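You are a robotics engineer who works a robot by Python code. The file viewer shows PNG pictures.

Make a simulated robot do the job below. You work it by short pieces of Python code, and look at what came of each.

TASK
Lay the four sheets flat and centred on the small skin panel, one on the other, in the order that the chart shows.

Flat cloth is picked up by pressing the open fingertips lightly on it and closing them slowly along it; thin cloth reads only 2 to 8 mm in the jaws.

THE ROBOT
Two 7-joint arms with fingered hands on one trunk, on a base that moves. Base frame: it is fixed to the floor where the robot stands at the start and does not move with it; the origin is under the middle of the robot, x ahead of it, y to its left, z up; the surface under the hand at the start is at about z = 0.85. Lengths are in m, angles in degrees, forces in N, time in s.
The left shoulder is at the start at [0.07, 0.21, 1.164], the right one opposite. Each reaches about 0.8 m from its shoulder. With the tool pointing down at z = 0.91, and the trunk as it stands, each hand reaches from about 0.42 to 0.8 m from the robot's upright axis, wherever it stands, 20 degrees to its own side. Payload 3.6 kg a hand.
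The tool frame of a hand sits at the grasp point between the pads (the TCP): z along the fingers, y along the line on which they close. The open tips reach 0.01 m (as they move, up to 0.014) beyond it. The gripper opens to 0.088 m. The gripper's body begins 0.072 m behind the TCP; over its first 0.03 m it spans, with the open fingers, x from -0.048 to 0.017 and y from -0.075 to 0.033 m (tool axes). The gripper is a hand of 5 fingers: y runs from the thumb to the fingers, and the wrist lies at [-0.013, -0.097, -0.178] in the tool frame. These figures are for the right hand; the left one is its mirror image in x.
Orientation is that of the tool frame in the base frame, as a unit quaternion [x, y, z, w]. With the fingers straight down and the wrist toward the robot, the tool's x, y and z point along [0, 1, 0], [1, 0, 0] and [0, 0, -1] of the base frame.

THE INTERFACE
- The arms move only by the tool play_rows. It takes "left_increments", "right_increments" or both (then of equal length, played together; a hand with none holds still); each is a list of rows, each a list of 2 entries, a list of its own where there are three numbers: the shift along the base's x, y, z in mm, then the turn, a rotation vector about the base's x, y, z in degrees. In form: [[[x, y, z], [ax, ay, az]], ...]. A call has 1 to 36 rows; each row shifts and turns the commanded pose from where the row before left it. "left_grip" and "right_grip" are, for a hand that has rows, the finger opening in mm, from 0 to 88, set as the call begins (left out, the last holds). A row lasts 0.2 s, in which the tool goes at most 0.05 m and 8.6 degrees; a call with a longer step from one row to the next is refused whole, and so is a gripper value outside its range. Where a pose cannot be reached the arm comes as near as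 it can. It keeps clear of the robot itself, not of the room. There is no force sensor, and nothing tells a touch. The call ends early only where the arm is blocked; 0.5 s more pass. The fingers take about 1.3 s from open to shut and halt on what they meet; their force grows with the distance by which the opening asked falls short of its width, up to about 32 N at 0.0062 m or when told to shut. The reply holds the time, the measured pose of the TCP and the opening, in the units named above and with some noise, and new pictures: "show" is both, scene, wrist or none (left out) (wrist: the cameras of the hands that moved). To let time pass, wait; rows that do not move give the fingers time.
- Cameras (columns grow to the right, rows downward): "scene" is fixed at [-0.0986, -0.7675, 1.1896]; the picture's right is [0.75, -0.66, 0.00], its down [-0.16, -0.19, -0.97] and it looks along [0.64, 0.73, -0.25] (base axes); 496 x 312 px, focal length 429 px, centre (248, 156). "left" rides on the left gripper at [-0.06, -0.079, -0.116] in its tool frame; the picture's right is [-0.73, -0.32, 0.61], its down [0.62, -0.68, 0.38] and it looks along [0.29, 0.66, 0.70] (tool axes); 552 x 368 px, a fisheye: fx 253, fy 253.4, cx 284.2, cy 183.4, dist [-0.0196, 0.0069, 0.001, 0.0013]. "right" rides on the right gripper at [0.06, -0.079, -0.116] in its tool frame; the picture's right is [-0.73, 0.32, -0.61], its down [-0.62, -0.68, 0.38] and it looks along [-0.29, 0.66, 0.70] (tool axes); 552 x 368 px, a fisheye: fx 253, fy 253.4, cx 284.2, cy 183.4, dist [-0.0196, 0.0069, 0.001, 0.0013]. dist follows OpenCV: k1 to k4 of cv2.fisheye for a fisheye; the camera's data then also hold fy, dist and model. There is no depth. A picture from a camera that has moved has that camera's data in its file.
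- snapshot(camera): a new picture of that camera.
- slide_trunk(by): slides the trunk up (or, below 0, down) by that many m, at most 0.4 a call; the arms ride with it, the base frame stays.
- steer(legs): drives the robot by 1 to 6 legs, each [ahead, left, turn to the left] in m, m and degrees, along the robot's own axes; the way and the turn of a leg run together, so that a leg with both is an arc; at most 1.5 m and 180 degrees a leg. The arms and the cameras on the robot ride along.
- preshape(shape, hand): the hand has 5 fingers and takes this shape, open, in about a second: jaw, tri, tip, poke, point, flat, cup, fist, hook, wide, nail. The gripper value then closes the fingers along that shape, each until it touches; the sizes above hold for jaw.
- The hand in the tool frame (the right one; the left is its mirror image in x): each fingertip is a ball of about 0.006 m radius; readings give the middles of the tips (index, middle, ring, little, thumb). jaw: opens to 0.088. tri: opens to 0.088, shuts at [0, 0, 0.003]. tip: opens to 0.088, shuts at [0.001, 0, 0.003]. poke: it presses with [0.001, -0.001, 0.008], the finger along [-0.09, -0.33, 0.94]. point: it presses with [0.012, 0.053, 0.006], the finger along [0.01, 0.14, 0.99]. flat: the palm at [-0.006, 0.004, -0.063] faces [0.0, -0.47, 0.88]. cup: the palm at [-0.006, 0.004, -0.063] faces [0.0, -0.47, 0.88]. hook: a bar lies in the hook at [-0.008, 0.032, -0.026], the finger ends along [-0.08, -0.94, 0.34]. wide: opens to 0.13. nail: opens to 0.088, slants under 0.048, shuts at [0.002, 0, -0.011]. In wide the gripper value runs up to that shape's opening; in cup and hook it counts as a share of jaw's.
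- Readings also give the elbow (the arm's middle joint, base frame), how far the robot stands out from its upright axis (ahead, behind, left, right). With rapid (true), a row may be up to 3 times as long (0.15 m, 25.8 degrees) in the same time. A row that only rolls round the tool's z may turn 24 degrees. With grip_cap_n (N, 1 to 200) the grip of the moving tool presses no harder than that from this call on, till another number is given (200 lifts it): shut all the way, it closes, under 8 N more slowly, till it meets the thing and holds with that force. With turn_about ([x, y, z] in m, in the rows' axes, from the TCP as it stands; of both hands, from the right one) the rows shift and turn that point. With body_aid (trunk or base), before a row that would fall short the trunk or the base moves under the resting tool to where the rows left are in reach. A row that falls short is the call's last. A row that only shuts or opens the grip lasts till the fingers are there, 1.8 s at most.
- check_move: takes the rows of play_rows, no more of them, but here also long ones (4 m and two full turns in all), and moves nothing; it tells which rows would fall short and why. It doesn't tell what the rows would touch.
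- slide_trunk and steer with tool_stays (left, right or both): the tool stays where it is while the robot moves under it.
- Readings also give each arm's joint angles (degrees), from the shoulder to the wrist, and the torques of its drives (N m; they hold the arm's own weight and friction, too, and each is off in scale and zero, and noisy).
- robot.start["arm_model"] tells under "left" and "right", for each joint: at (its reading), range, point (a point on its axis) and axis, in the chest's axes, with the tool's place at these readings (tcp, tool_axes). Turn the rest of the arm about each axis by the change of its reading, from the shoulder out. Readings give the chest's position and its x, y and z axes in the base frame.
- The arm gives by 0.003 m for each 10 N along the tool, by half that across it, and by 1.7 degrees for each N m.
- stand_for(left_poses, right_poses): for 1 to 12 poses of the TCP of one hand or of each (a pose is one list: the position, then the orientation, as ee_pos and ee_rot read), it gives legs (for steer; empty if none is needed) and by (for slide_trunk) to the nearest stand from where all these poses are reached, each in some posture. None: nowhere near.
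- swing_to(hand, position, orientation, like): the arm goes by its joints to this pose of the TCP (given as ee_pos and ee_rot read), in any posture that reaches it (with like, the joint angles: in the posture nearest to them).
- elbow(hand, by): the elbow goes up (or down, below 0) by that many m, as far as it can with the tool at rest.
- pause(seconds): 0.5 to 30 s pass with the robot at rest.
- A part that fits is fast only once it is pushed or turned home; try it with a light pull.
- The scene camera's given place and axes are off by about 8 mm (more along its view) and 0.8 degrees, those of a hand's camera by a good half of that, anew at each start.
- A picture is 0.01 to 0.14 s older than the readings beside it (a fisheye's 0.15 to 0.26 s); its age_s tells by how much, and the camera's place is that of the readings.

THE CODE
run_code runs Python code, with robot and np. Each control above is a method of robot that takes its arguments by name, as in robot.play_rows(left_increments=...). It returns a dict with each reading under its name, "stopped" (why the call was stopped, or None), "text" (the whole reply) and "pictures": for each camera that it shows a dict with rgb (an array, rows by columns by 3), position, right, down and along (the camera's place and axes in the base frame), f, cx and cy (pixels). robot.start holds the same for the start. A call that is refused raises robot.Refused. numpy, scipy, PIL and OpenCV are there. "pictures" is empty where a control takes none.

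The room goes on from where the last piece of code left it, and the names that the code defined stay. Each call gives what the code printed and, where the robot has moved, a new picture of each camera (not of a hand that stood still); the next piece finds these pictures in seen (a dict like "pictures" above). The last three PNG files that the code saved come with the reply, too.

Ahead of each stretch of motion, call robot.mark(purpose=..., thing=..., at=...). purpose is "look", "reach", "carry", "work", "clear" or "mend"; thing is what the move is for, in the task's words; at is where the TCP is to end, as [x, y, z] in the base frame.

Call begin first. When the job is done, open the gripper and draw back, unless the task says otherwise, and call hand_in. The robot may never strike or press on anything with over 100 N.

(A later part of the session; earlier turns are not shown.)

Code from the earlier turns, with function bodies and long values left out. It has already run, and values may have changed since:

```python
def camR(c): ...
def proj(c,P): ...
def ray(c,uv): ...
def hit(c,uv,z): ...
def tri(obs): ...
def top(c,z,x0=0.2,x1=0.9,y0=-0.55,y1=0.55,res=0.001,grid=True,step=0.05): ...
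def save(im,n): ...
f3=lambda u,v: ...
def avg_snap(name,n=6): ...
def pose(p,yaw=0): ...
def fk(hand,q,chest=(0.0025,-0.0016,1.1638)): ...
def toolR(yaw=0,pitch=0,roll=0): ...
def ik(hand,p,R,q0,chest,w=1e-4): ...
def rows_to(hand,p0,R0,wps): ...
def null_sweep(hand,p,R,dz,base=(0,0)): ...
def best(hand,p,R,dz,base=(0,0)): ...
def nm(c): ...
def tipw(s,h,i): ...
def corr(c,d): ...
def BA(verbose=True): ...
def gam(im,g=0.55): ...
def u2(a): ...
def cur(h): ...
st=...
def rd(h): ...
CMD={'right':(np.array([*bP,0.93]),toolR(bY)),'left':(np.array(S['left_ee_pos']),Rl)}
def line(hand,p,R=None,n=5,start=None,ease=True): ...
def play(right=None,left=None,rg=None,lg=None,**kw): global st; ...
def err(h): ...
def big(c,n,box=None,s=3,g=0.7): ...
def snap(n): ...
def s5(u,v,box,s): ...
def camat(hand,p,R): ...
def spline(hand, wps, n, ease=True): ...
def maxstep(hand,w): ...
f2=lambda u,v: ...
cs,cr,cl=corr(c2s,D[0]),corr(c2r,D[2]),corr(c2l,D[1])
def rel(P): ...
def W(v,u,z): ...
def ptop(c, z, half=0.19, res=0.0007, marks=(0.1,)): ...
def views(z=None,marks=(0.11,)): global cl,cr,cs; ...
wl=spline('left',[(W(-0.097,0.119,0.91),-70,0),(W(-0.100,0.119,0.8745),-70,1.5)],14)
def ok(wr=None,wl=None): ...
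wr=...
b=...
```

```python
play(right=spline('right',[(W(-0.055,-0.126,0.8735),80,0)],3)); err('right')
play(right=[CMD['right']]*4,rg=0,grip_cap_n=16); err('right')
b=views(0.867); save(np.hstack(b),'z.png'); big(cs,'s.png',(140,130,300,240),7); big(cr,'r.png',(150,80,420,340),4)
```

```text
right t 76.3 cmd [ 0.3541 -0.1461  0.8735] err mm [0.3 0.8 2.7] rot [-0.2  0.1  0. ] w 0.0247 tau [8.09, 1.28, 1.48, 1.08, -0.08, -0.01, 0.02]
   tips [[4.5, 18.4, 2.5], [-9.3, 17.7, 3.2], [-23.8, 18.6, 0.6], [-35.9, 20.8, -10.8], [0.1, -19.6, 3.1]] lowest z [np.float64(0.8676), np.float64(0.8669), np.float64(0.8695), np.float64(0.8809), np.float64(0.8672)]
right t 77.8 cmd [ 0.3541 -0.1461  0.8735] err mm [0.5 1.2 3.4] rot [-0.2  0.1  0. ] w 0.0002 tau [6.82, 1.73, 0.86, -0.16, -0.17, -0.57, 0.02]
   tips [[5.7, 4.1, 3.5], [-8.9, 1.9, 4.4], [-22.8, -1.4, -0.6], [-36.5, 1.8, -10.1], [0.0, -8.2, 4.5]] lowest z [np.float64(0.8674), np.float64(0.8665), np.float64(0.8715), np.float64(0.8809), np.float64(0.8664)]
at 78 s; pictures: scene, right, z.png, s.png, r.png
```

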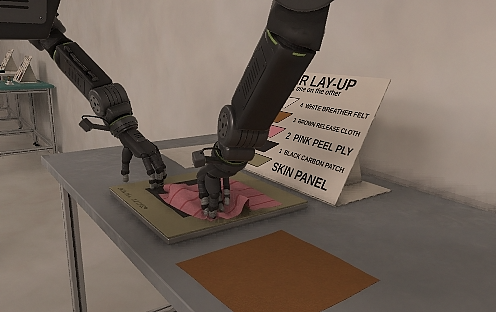

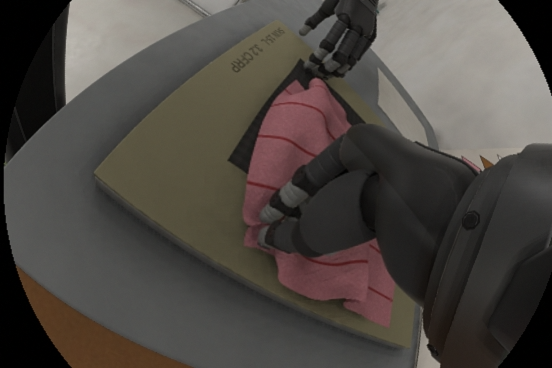

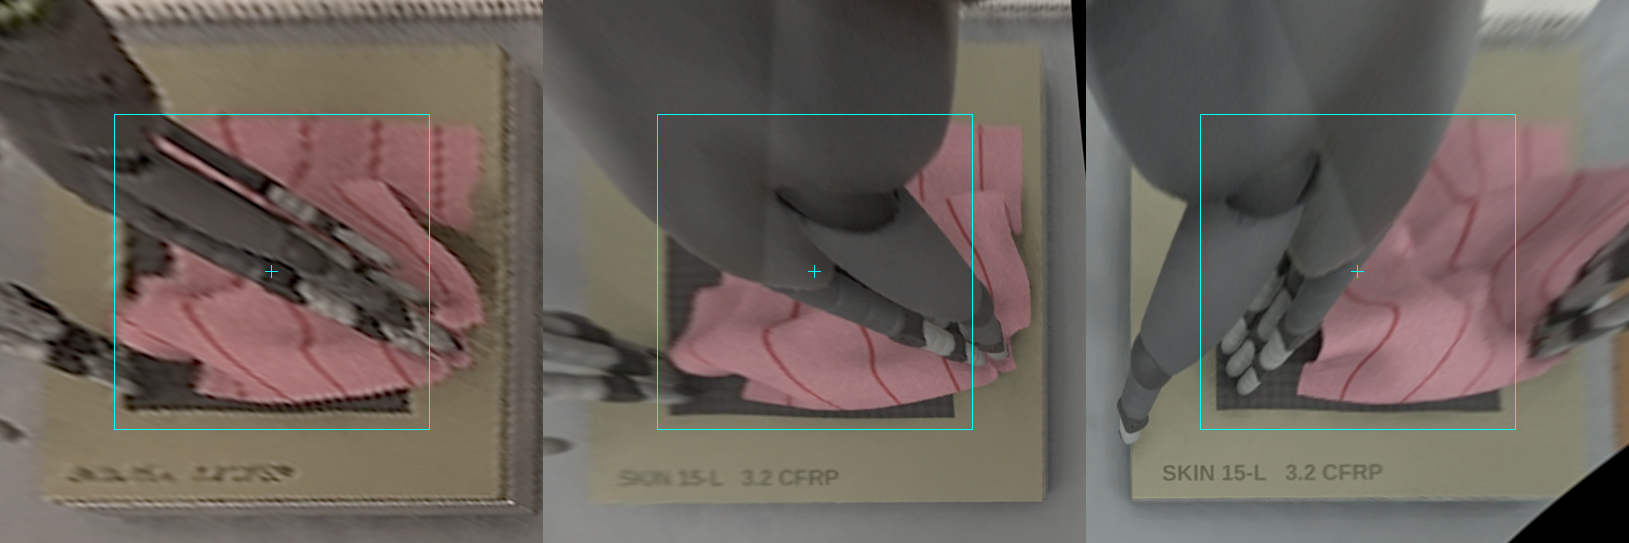

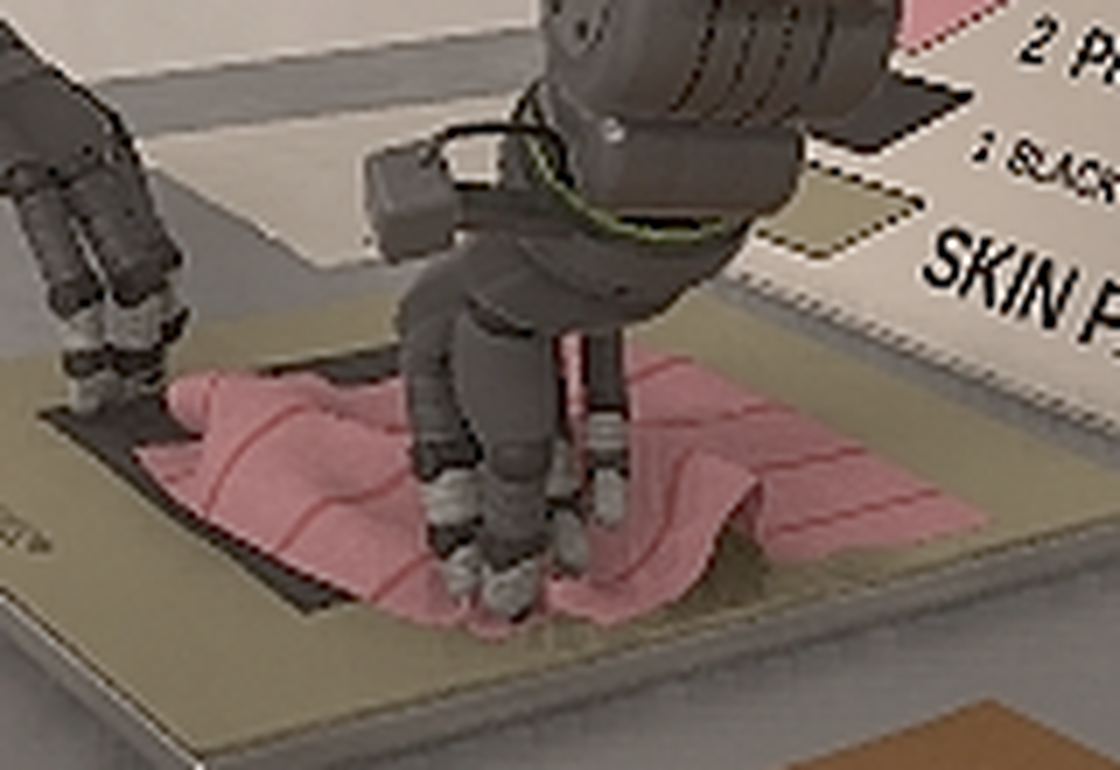

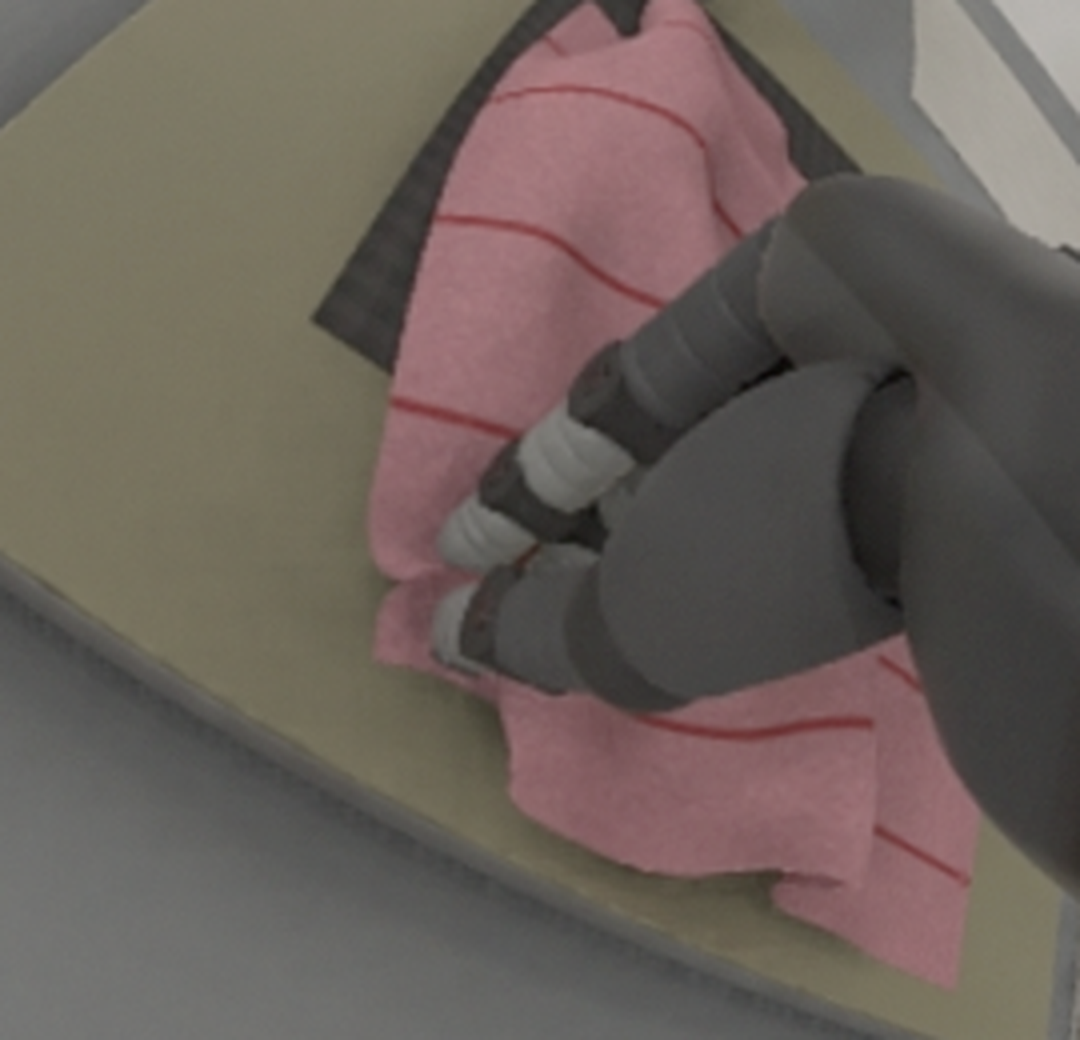

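```python
wr=spline('right',[(W(-0.060,-0.126,0.882),80,0),(W(-0.088,-0.126,0.886),82,0)],6)
wl=[CMD['left']]*5+spline('left',[(W(-0.09,0.115,0.93),-70,0),(W(0.04,0.0,0.96),-76,0),(W(0.083,-0.118,0.925),-80,0),(W(0.083,-0.122,0.893),-80,0)],16)
print(maxstep('right',wr),maxstep('left',wl))
robot.mark(purpose='mend',thing='pink peel ply',at=W(0.083,-0.122,0.873))
if ok(wr,wl):
    play(right=wr,left=wl,lg=22); err('right'); err('left')
    b=views(0.867); save(np.hstack(b),'z.png'); big(cs,'s.png',(120,100,320,250),6); big(cl,'l.png',None,2)
    print([rel(tipw(st,'left',i)) for i in range(5)]); print(st['left_joint angles'],st['chest position'])
```

```text
(np.float64(8.0), np.float64(0.7)) (np.float64(39.8), np.float64(1.5))
every row is in reach
right t 83.6 cmd [ 0.3213 -0.1422  0.886 ] err mm [-1.2 -0.3 -1.4] rot [0.  0.1 0.1] w 0.0002 tau [9.34, 1.96, 3.19, 2.64, 0.11, 0.39, 0.07]
   tips [[3.4, 2.3, 3.7], [-10.1, 1.3, 2.6], [-22.8, -1.4, -0.6], [-35.6, 0.2, -10.1], [-0.6, -6.7, 2.8]] lowest z [np.float64(0.8749), np.float64(0.876), np.float64(0.8792), np.float64(0.8886), np.float64(0.8758)]
left t 83.6 cmd [ 0.4916 -0.1584  0.893 ] err mm [-0.3  3.1 -0.1] rot [-0.1 -0.1  0.3] w 0.0207 tau [17.87, -3.82, 2.54, 2.86, 0.34, 0.19, 0.01]
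   tips [[-5.1, 17.0, 2.9], [8.8, 17.2, 3.3], [22.9, 16.9, 0.1], [34.7, 19.5, -9.6], [0.1, -16.3, 3.6]] lowest z [np.float64(0.884), np.float64(0.8837), np.float64(0.8869), np.float64(0.8966), np.float64(0.8833)]
[array([ 0.0825, -0.1367,  0.89  ]), array([ 0.0958, -0.1328,  0.8897]), array([ 0.1092, -0.1283,  0.8929]), array([ 0.1212, -0.1273,  0.9026]), array([ 0.0777, -0.1033,  0.8893])]
[61.8, -3.2, -100.6, 52.4, 91.3, -32.2, -31.1] [0.0033, -0.0014, 1.345]
at 84 s; pictures: scene, right, left, z.png, s.png, l.png
```

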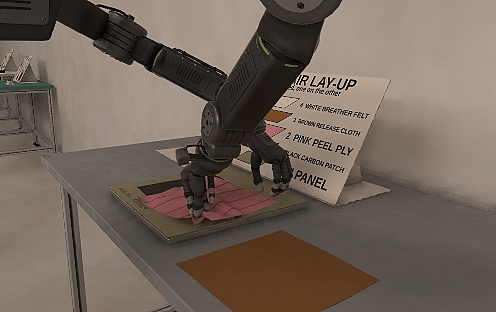

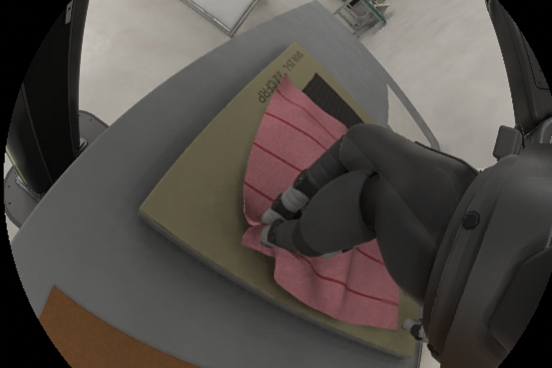

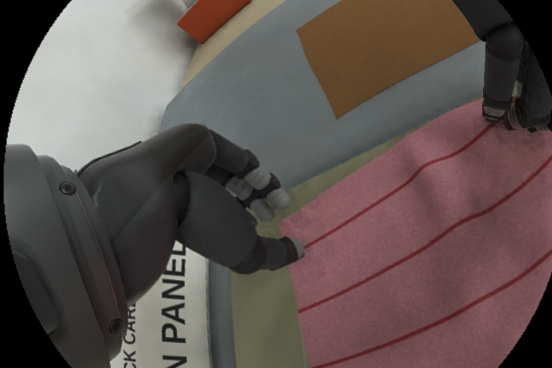

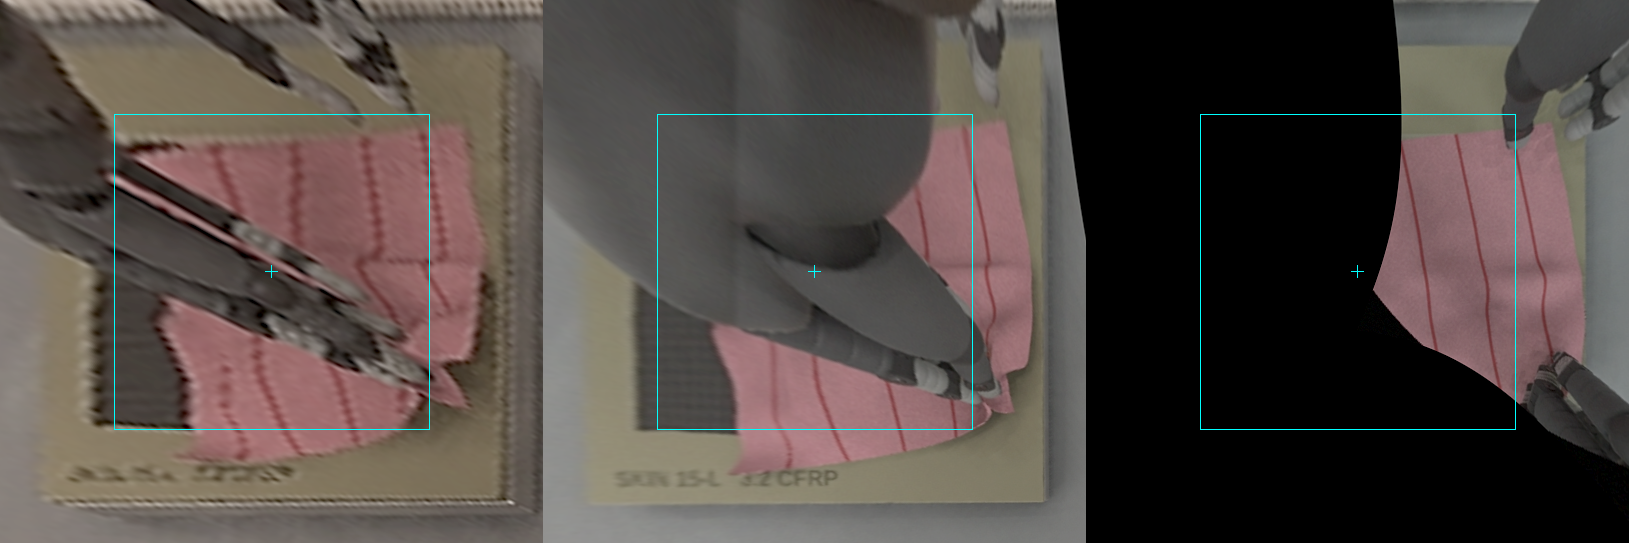

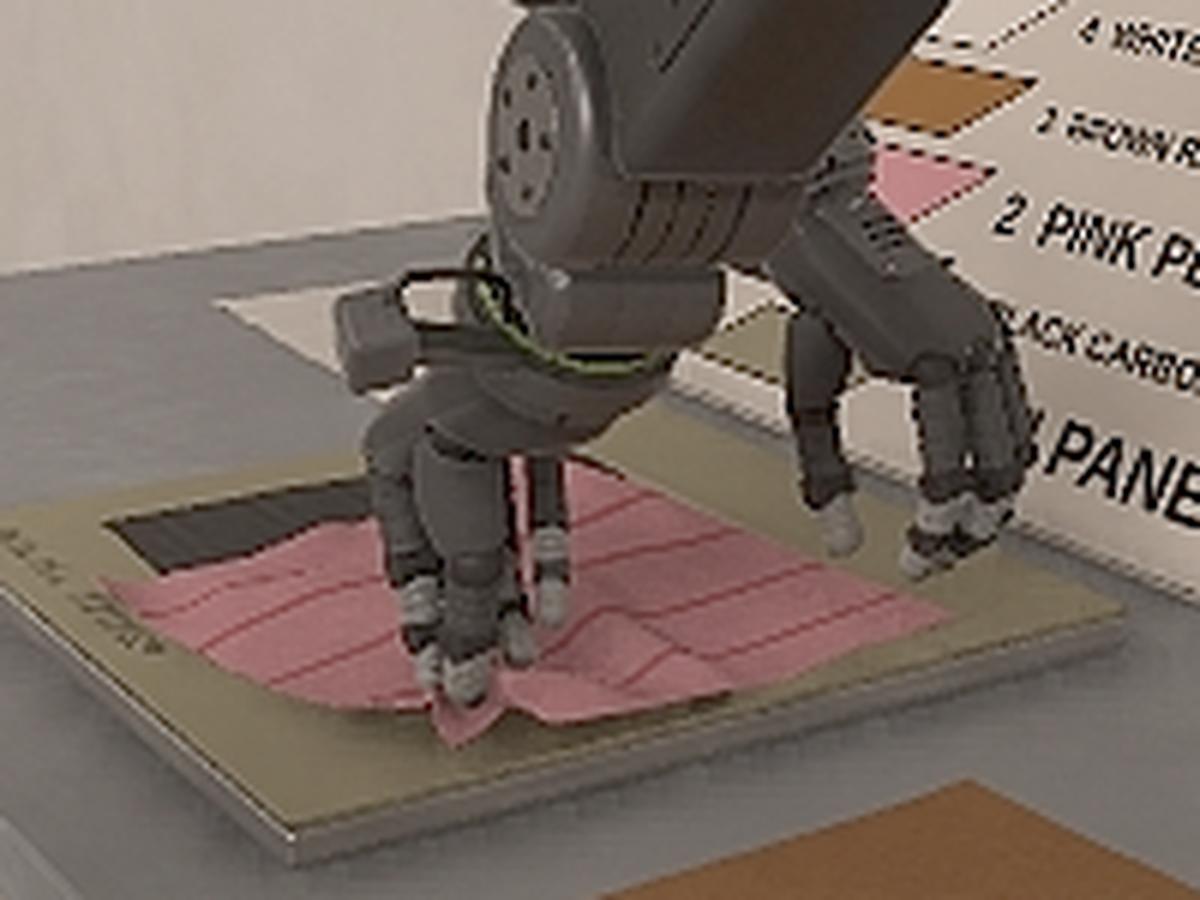

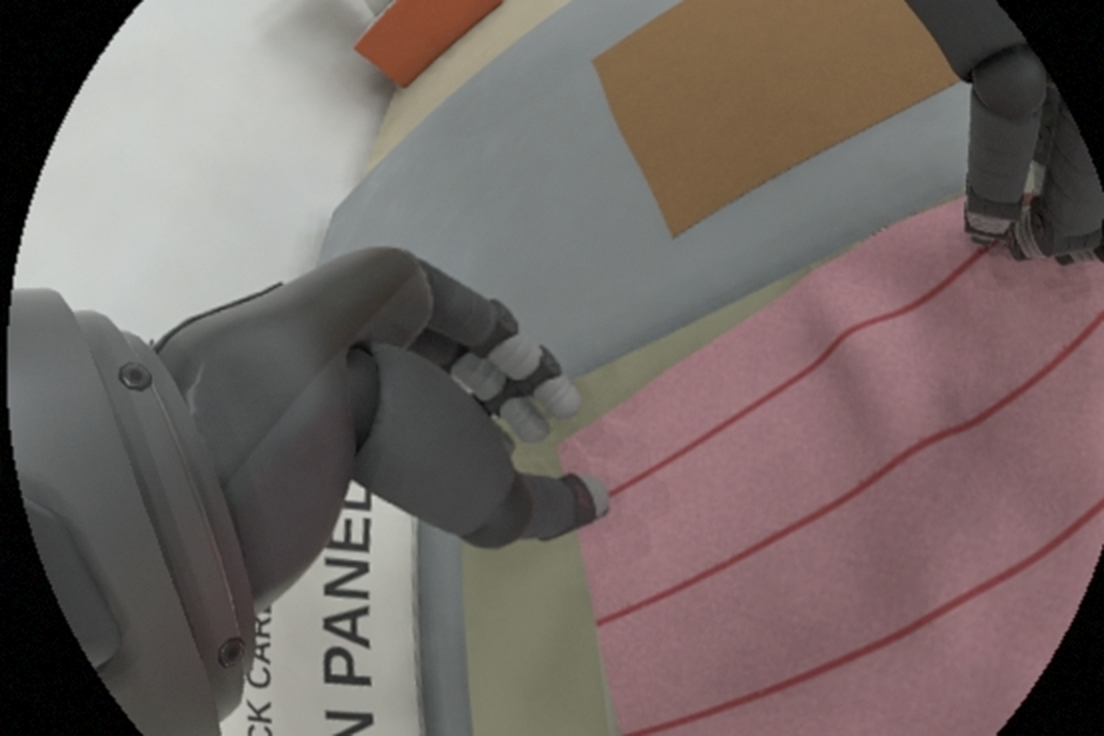

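```python
print(rel(hit(cs,s5(104,523,(120,100),6),0.8665)))
robot.mark(purpose='mend',thing='black carbon patch',at=W(-0.042,0.084,0.875))
wl=spline('left',[(W(0.07,-0.10,0.925),-80,0),(W(0.02,0.03,0.935),-75,0),(W(-0.05,0.104,0.91),-70,2),(W(-0.054,0.108,0.885),-70,3)],13)
print(maxstep('left',wl))
if ok(None,wl):
    play(left=wl); err('left')
    b=views(0.867,(0.10,)); save(np.hstack(b),'z.png'); big(cs,'s.png',(90,100,290,250),6); big(cl,'l.png',None,2)
    print([rel(tipw(st,'left',i)) for i in range(5)])
```

```text
[-0.1061  0.1253  0.8665]
(np.float64(34.8), np.float64(1.9))
every row is in reach
left t 87.3 cmd [0.3828 0.0862 0.885 ] err mm [-0.7  1.2  0.2] rot [ 0.  -0.1  0.1] w 0.0207 tau [11.77, 2.57, 3.0, 4.09, -0.03, 0.21, 0.08]
   tips [[-5.1, 17.0, 2.9], [8.8, 17.2, 3.3], [22.9, 16.9, 0.1], [34.7, 19.5, -9.6], [0.1, -16.3, 3.6]] lowest z [np.float64(0.8754), np.float64(0.875), np.float64(0.8782), np.float64(0.8878), np.float64(0.8765)]
[array([-0.0518,  0.0918,  0.8814]), array([-0.0393,  0.098 ,  0.881 ]), array([-0.0268,  0.1044,  0.8842]), array([-0.0148,  0.107 ,  0.8938]), array([-0.0622,  0.1239,  0.8825])]
at 87 s; pictures: scene, left, z.png, s.png, l.png
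```

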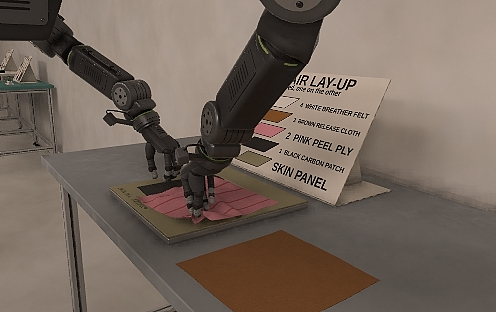

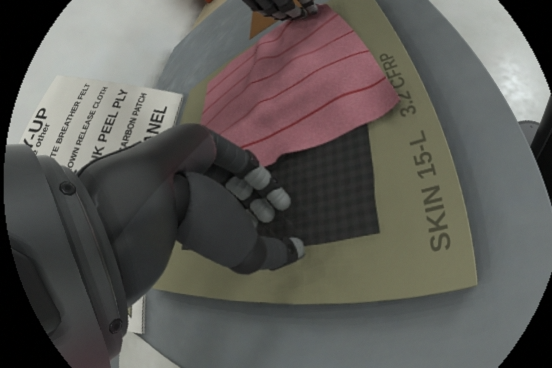

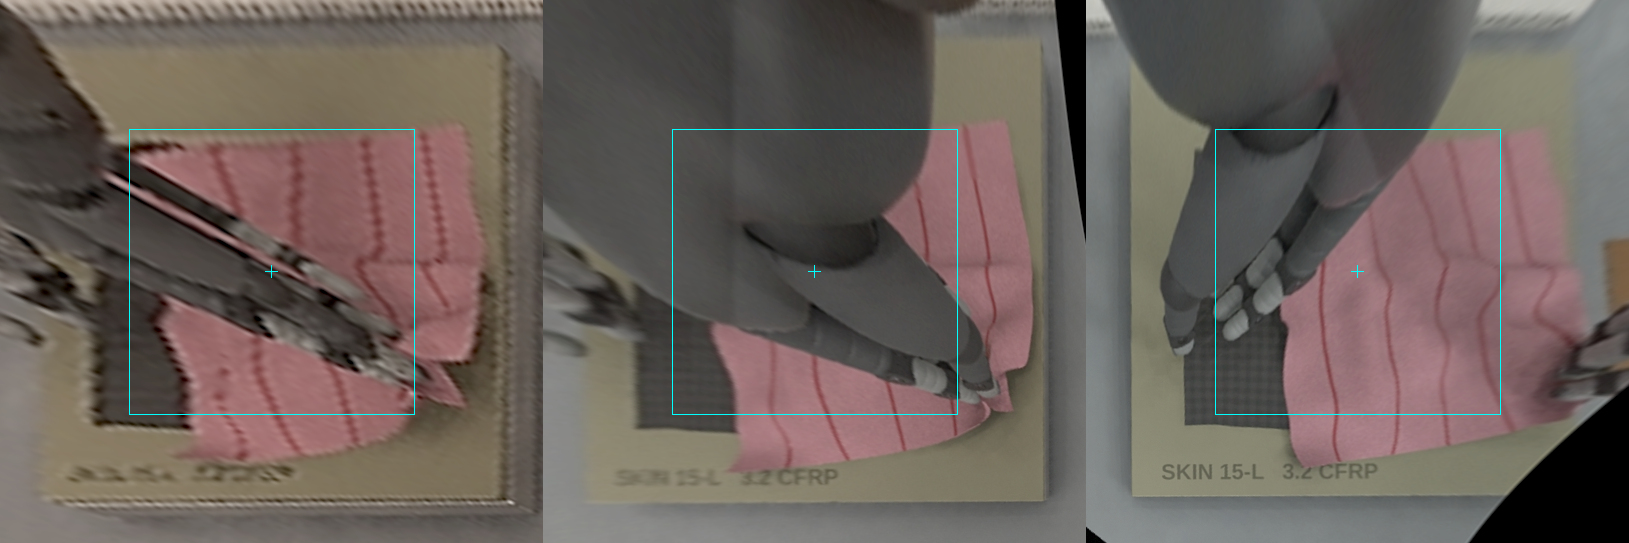

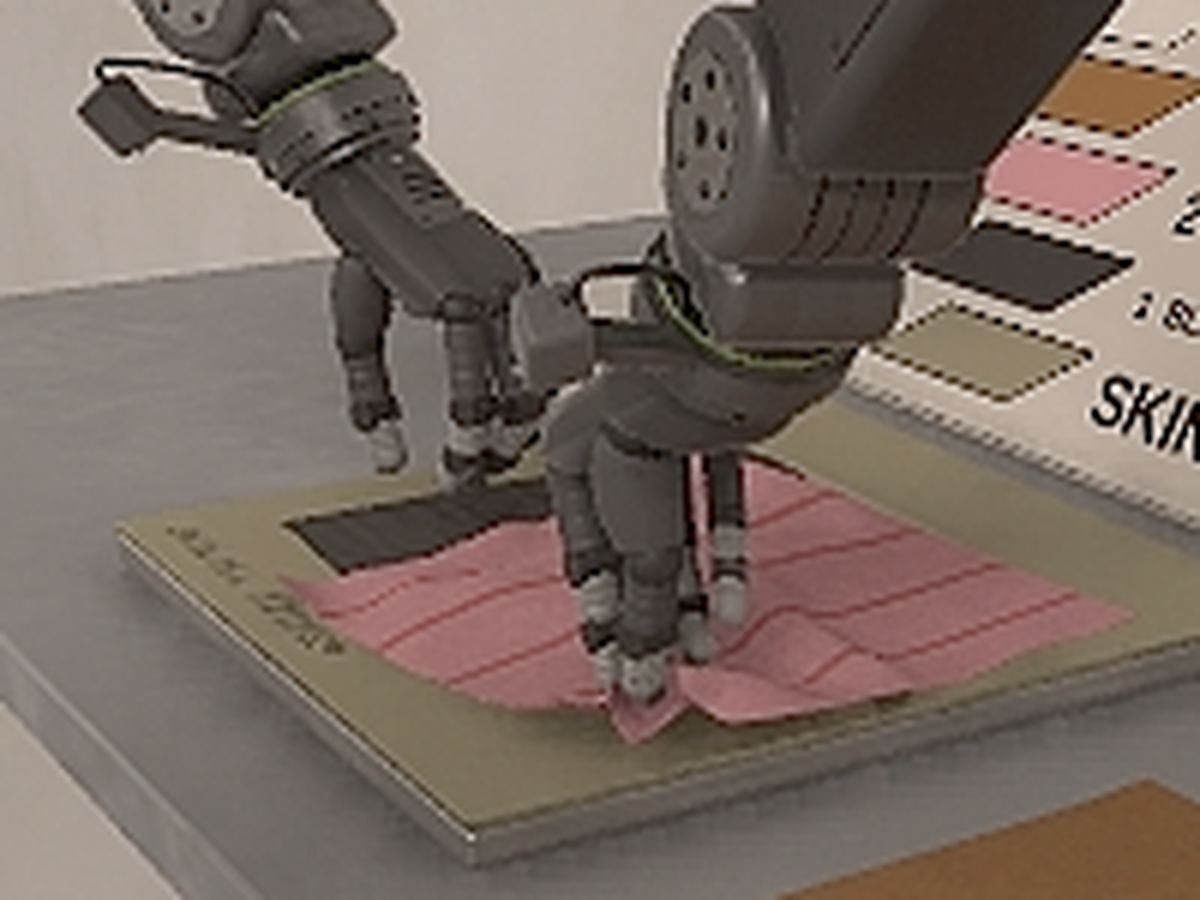

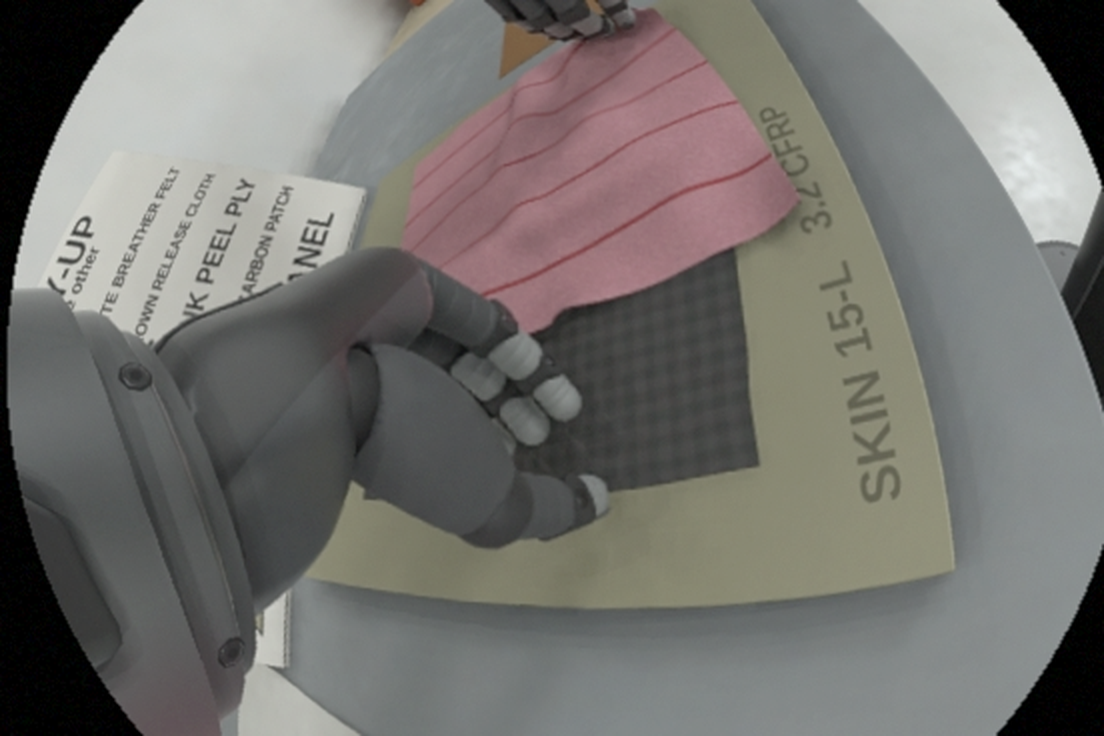

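```python
wl=spline('left',[(W(-0.054,0.108,0.8758),-70,6)],3)
play(left=wl); err('left')
play(left=spline('left',[(W(-0.042,0.088,0.8758),-68,6)],6)); err('left')
b=views(0.867,(0.10,)); save(np.hstack(b),'z.png'); big(cs,'s.png',(90,100,290,250),6); big(cl,'l.png',None,2)
print([rel(tipw(st,'left',i)) for i in range(5)])
```

```text
left t 88.3 cmd [0.3828 0.0862 0.8758] err mm [-0.5  1.3  2.5] rot [-0.  -0.2  0.1] w 0.0207 tau [11.46, 2.96, 1.65, 3.15, 0.17, -0.18, 0.01]
   tips [[-5.1, 17.0, 2.9], [8.8, 17.2, 3.3], [22.9, 16.9, 0.1], [34.7, 19.5, -9.6], [0.1, -16.3, 3.6]] lowest z [np.float64(0.8676), np.float64(0.8673), np.float64(0.8706), np.float64(0.88), np.float64(0.8704)]
left t 90.0 cmd [0.3923 0.0649 0.8758] err mm [0.8 1.4 0.9] rot [-0.2 -0.  -0.3] w 0.0216 tau [11.65, 2.16, 2.04, 3.87, 0.12, 0.0, 0.0]
   tips [[-5.1, 17.0, 2.9], [8.8, 17.2, 3.3], [22.9, 16.9, 0.1], [34.7, 19.5, -9.6], [0.1, -16.3, 3.6]] lowest z [np.float64(0.8661), np.float64(0.8657), np.float64(0.8689), np.float64(0.8782), np.float64(0.8688)]
[array([-0.038 ,  0.0725,  0.8721]), array([-0.0257,  0.079 ,  0.8717]), array([-0.0133,  0.0857,  0.8749]), array([-0.0012,  0.0881,  0.8842]), array([-0.0492,  0.1041,  0.8748])]
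at 90 s; pictures: scene, left, z.png, s.png, l.png
```

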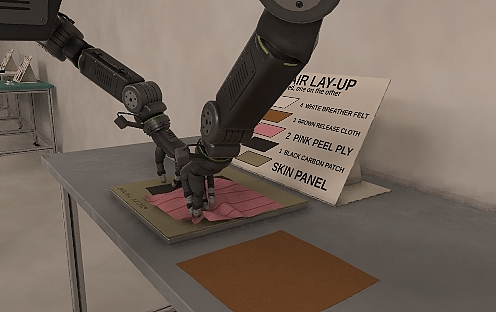

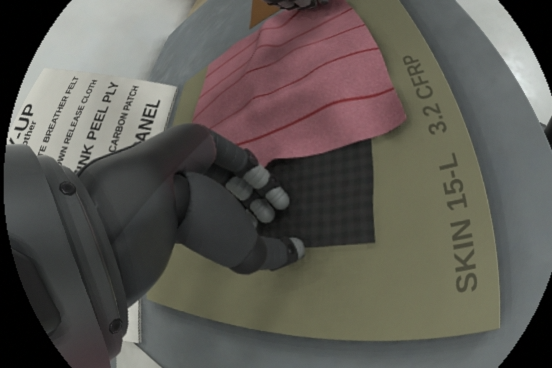

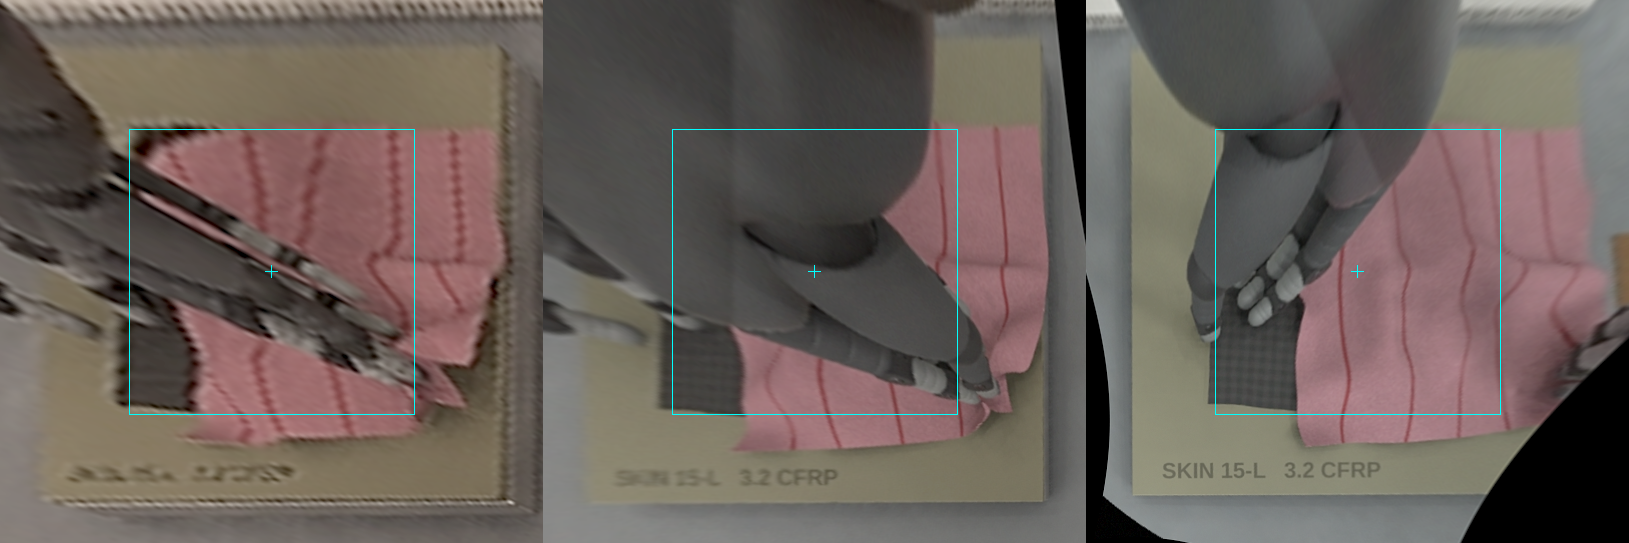

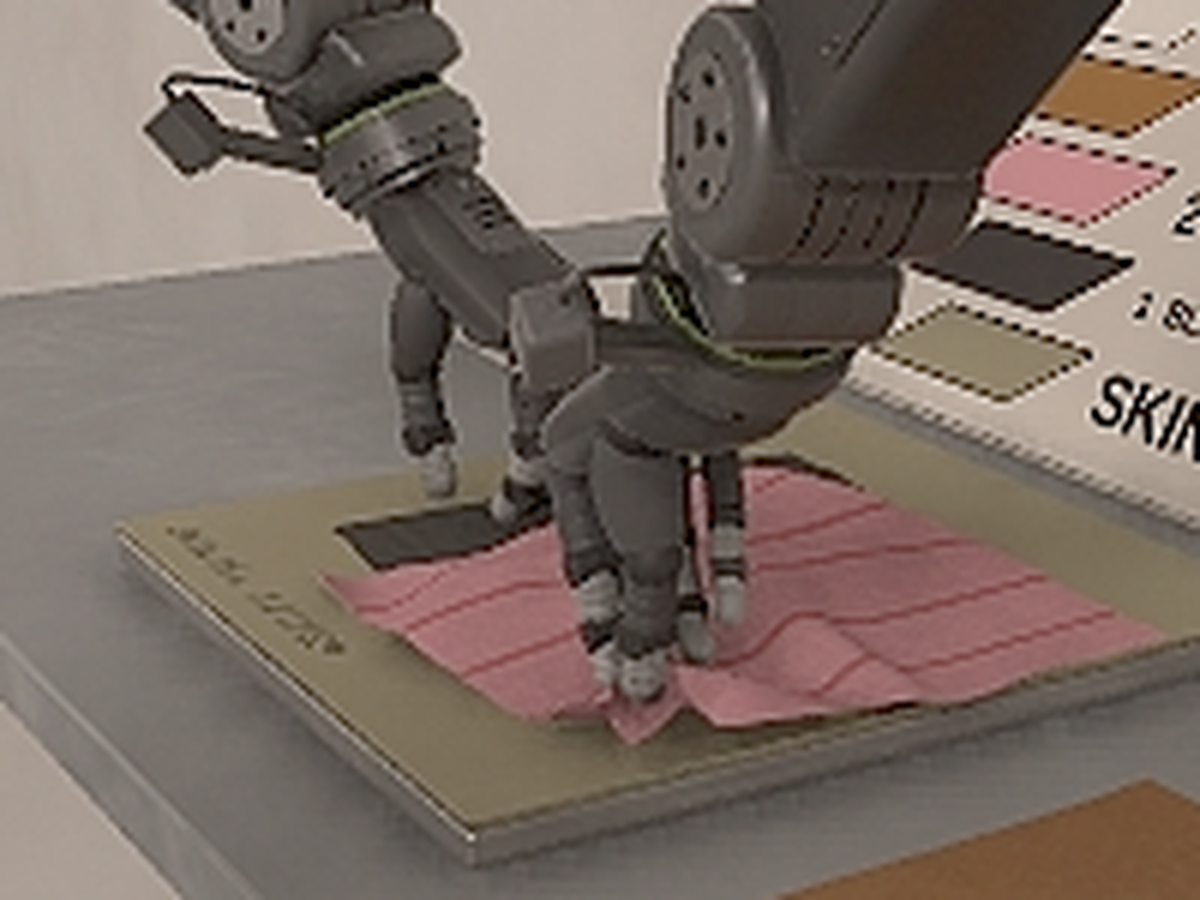

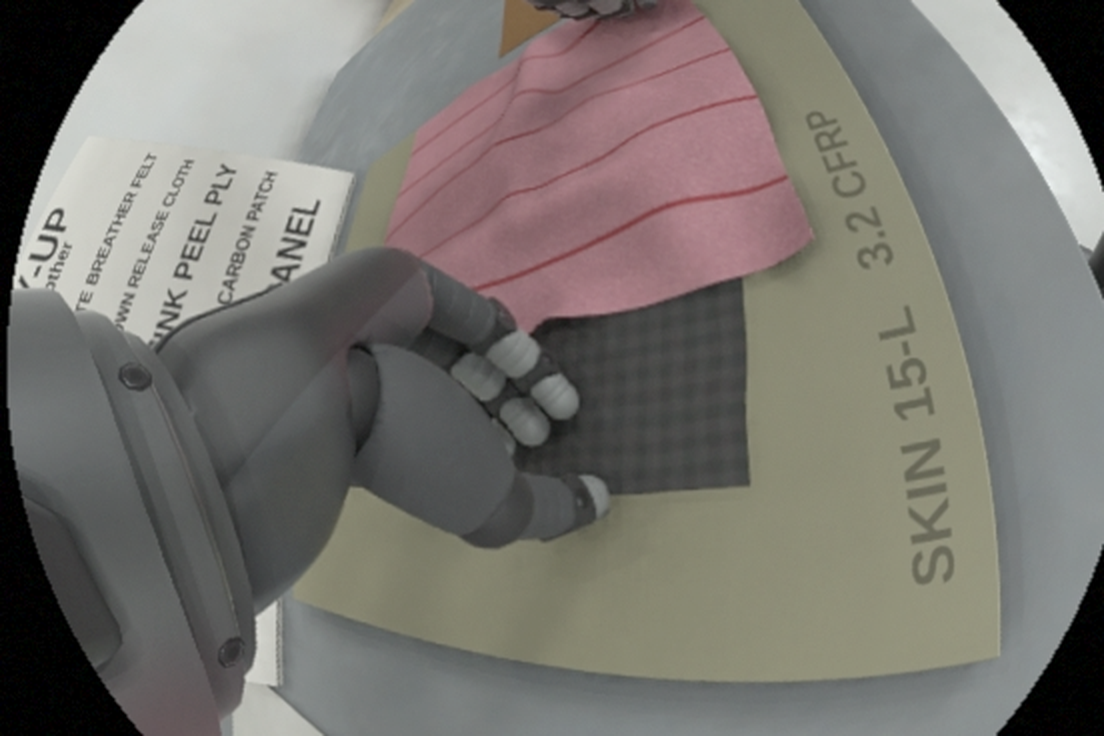

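```python
robot.mark(purpose='mend',thing='pink peel ply',at=W(-0.122,0.02,0.874))
wr=spline('right',[(W(-0.104,-0.130,0.886),83,0)],4)
wl=[CMD['left']]*5+spline('left',[(W(-0.045,0.087,0.90),-70,4),(W(-0.10,0.04,0.908),-88,0),(W(-0.120,0.022,0.895),-95,0)],8)
print(maxstep('right',wr),maxstep('left',wl))
if ok(wr,wl):
    play(right=wr,left=wl); err('right'); err('left')
    b=views(0.867,(0.10,)); save(np.hstack(b),'z.png'); big(cs,'s.png',(90,100,290,250),6); big(cl,'l.png',None,2)
    print([rel(tipw(st,'left',i)) for i in range(5)])
```

```text
(np.float64(5.1), np.float64(0.3)) (np.float64(24.4), np.float64(5.6))
every row is in reach
right t 93.2 cmd [ 0.3049 -0.1442  0.886 ] err mm [0.2 0.  0.7] rot [0.1 0.2 0.1] w 0.0002 tau [8.25, 2.1, 3.14, 2.79, 0.01, 0.52, 0.11]
   tips [[3.4, 2.3, 3.7], [-10.1, 1.3, 2.6], [-22.8, -1.4, -0.6], [-35.6, 0.2, -10.1], [-0.6, -6.7, 2.8]] lowest z [np.float64(0.877), np.float64(0.8781), np.float64(0.8812), np.float64(0.8907), np.float64(0.8779)]
left t 93.2 cmd [0.3071 0.0086 0.895 ] err mm [-1.1  1.   1.4] rot [-0.  -0.1  0.1] w 0.0216 tau [12.37, 0.56, 2.43, 4.49, 0.27, 0.29, -0.03]
   tips [[-5.1, 17.0, 2.9], [8.8, 17.2, 3.3], [22.9, 16.9, 0.1], [34.7, 19.5, -9.6], [0.1, -16.3, 3.6]] lowest z [np.float64(0.8875), np.float64(0.8871), np.float64(0.8903), np.float64(0.9001), np.float64(0.8868)]
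[array([-0.1257,  0.0057,  0.8935]), array([-0.1118,  0.006 ,  0.8931]), array([-0.0977,  0.0067,  0.8963]), array([-0.0859,  0.0045,  0.9061]), array([-0.1216,  0.0392,  0.8928])]
at 93 s; pictures: scene, right, left, z.png, s.png, l.png
```

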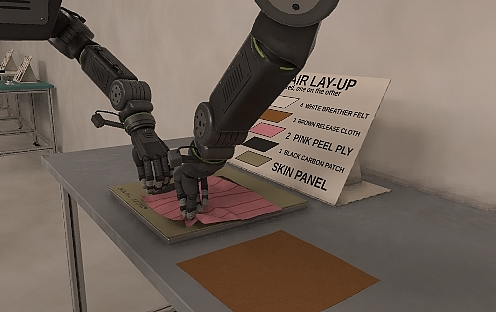

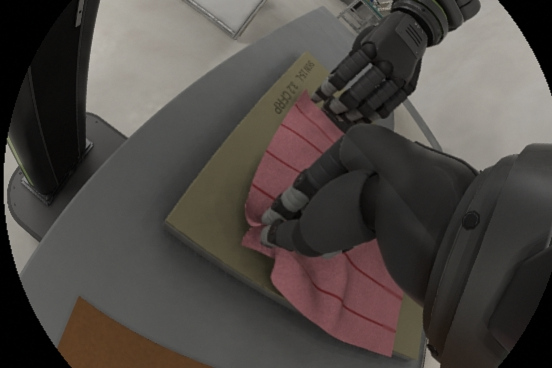

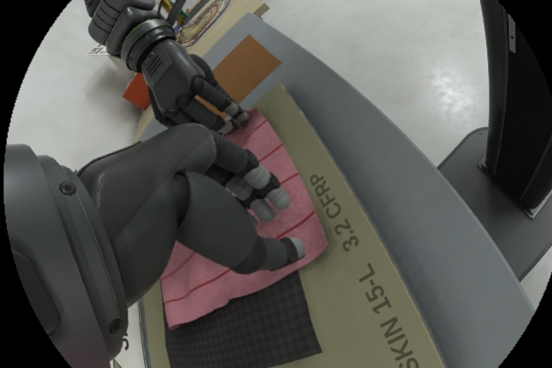

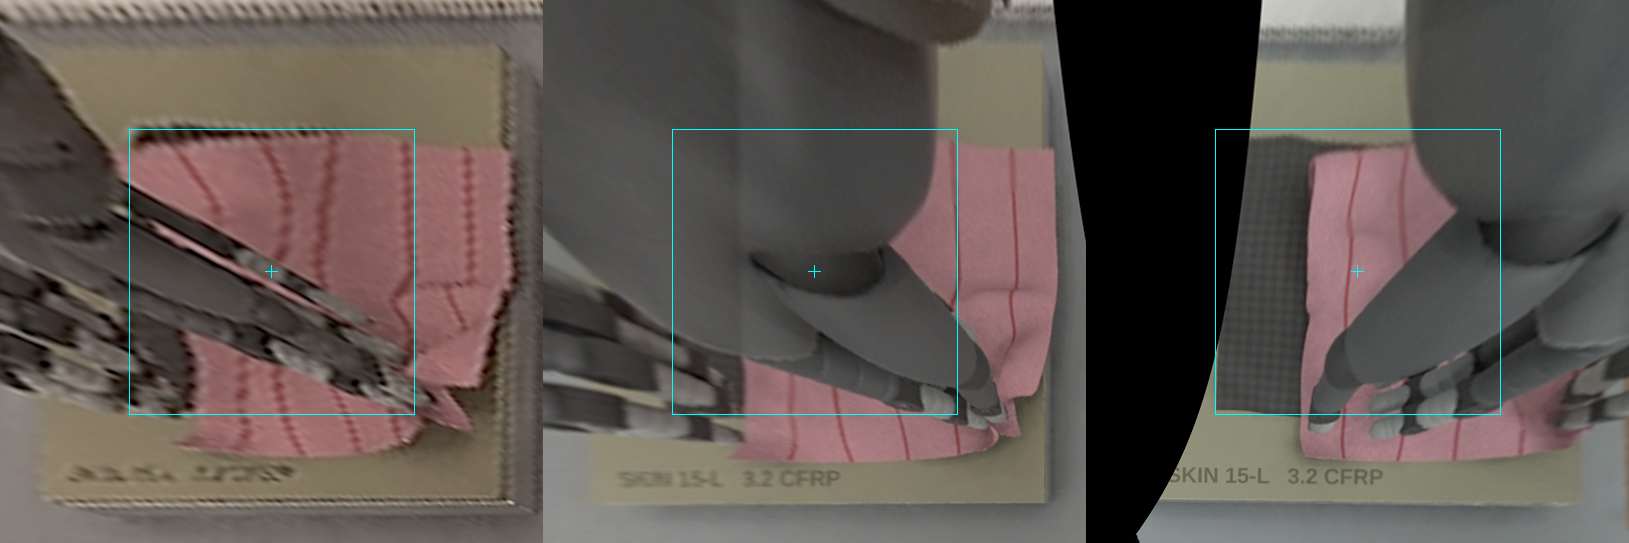

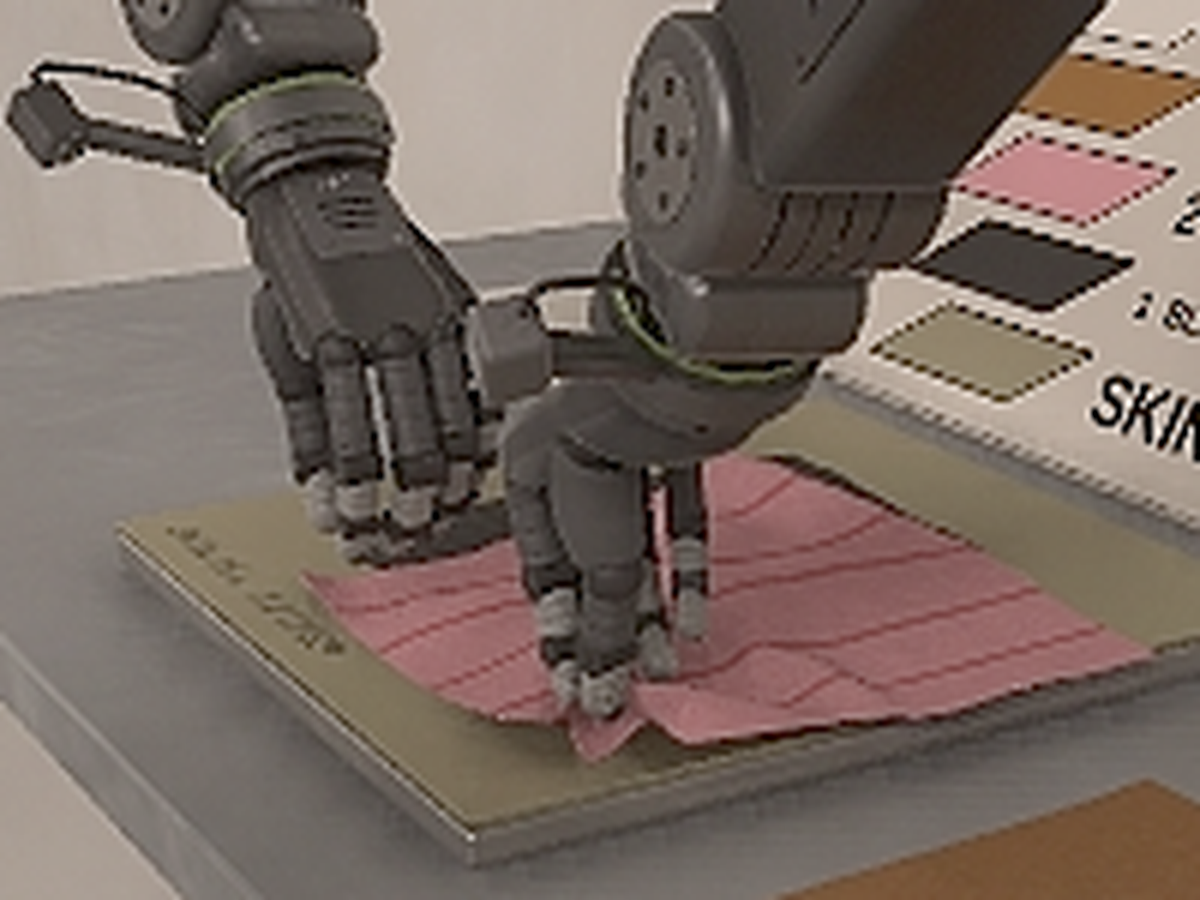

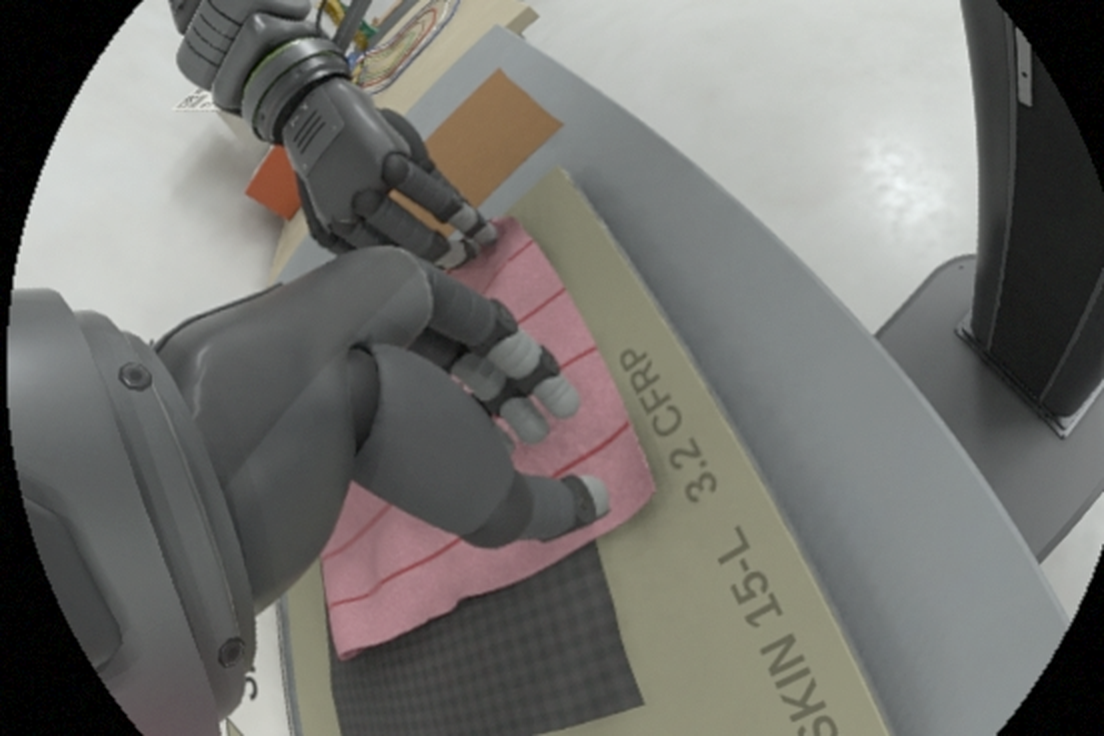

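```python
play(left=spline('left',[(W(-0.117,0.020,0.8733),-95,0,3)],4)); err('left')
play(left=[CMD['left']]*4,lg=0,grip_cap_n=16); err('left')
b=views(0.867,(0.10,)); save(np.hstack(b),'z.png'); big(cs,'s.png',(90,100,290,250),6); big(cl,'l.png',(130,80,400,368),4)
```

```text
left t 94.4 cmd [0.3098 0.0062 0.8733] err mm [0.2 2.2 3.3] rot [-0.1  0.   0.2] w 0.0218 tau [9.95, 0.65, 1.9, 3.38, 0.01, 0.0, 0.04]
   tips [[-5.1, 17.0, 2.9], [8.8, 17.2, 3.3], [22.9, 16.9, 0.1], [34.7, 19.5, -9.6], [-0.2, -17.5, 3.7]] lowest z [np.float64(0.8675), np.float64(0.8678), np.float64(0.8717), np.float64(0.882), np.float64(0.8669)]
left t 95.8 cmd [0.3098 0.0062 0.8733] err mm [0.5 1.8 3.6] rot [-0.2  0.1  0.2] w 0.0003 tau [10.99, 2.12, 1.43, 3.66, -0.1, -0.07, 0.0]
   tips [[-5.1, 2.2, 3.0], [9.1, -0.4, 3.6], [23.2, -1.0, 1.5], [36.4, 0.8, -10.1], [-0.7, -5.3, 3.5]] lowest z [np.float64(0.8677), np.float64(0.8678), np.float64(0.8706), np.float64(0.8828), np.float64(0.8673)]
at 96 s; pictures: scene, left, z.png, s.png, l.png
```

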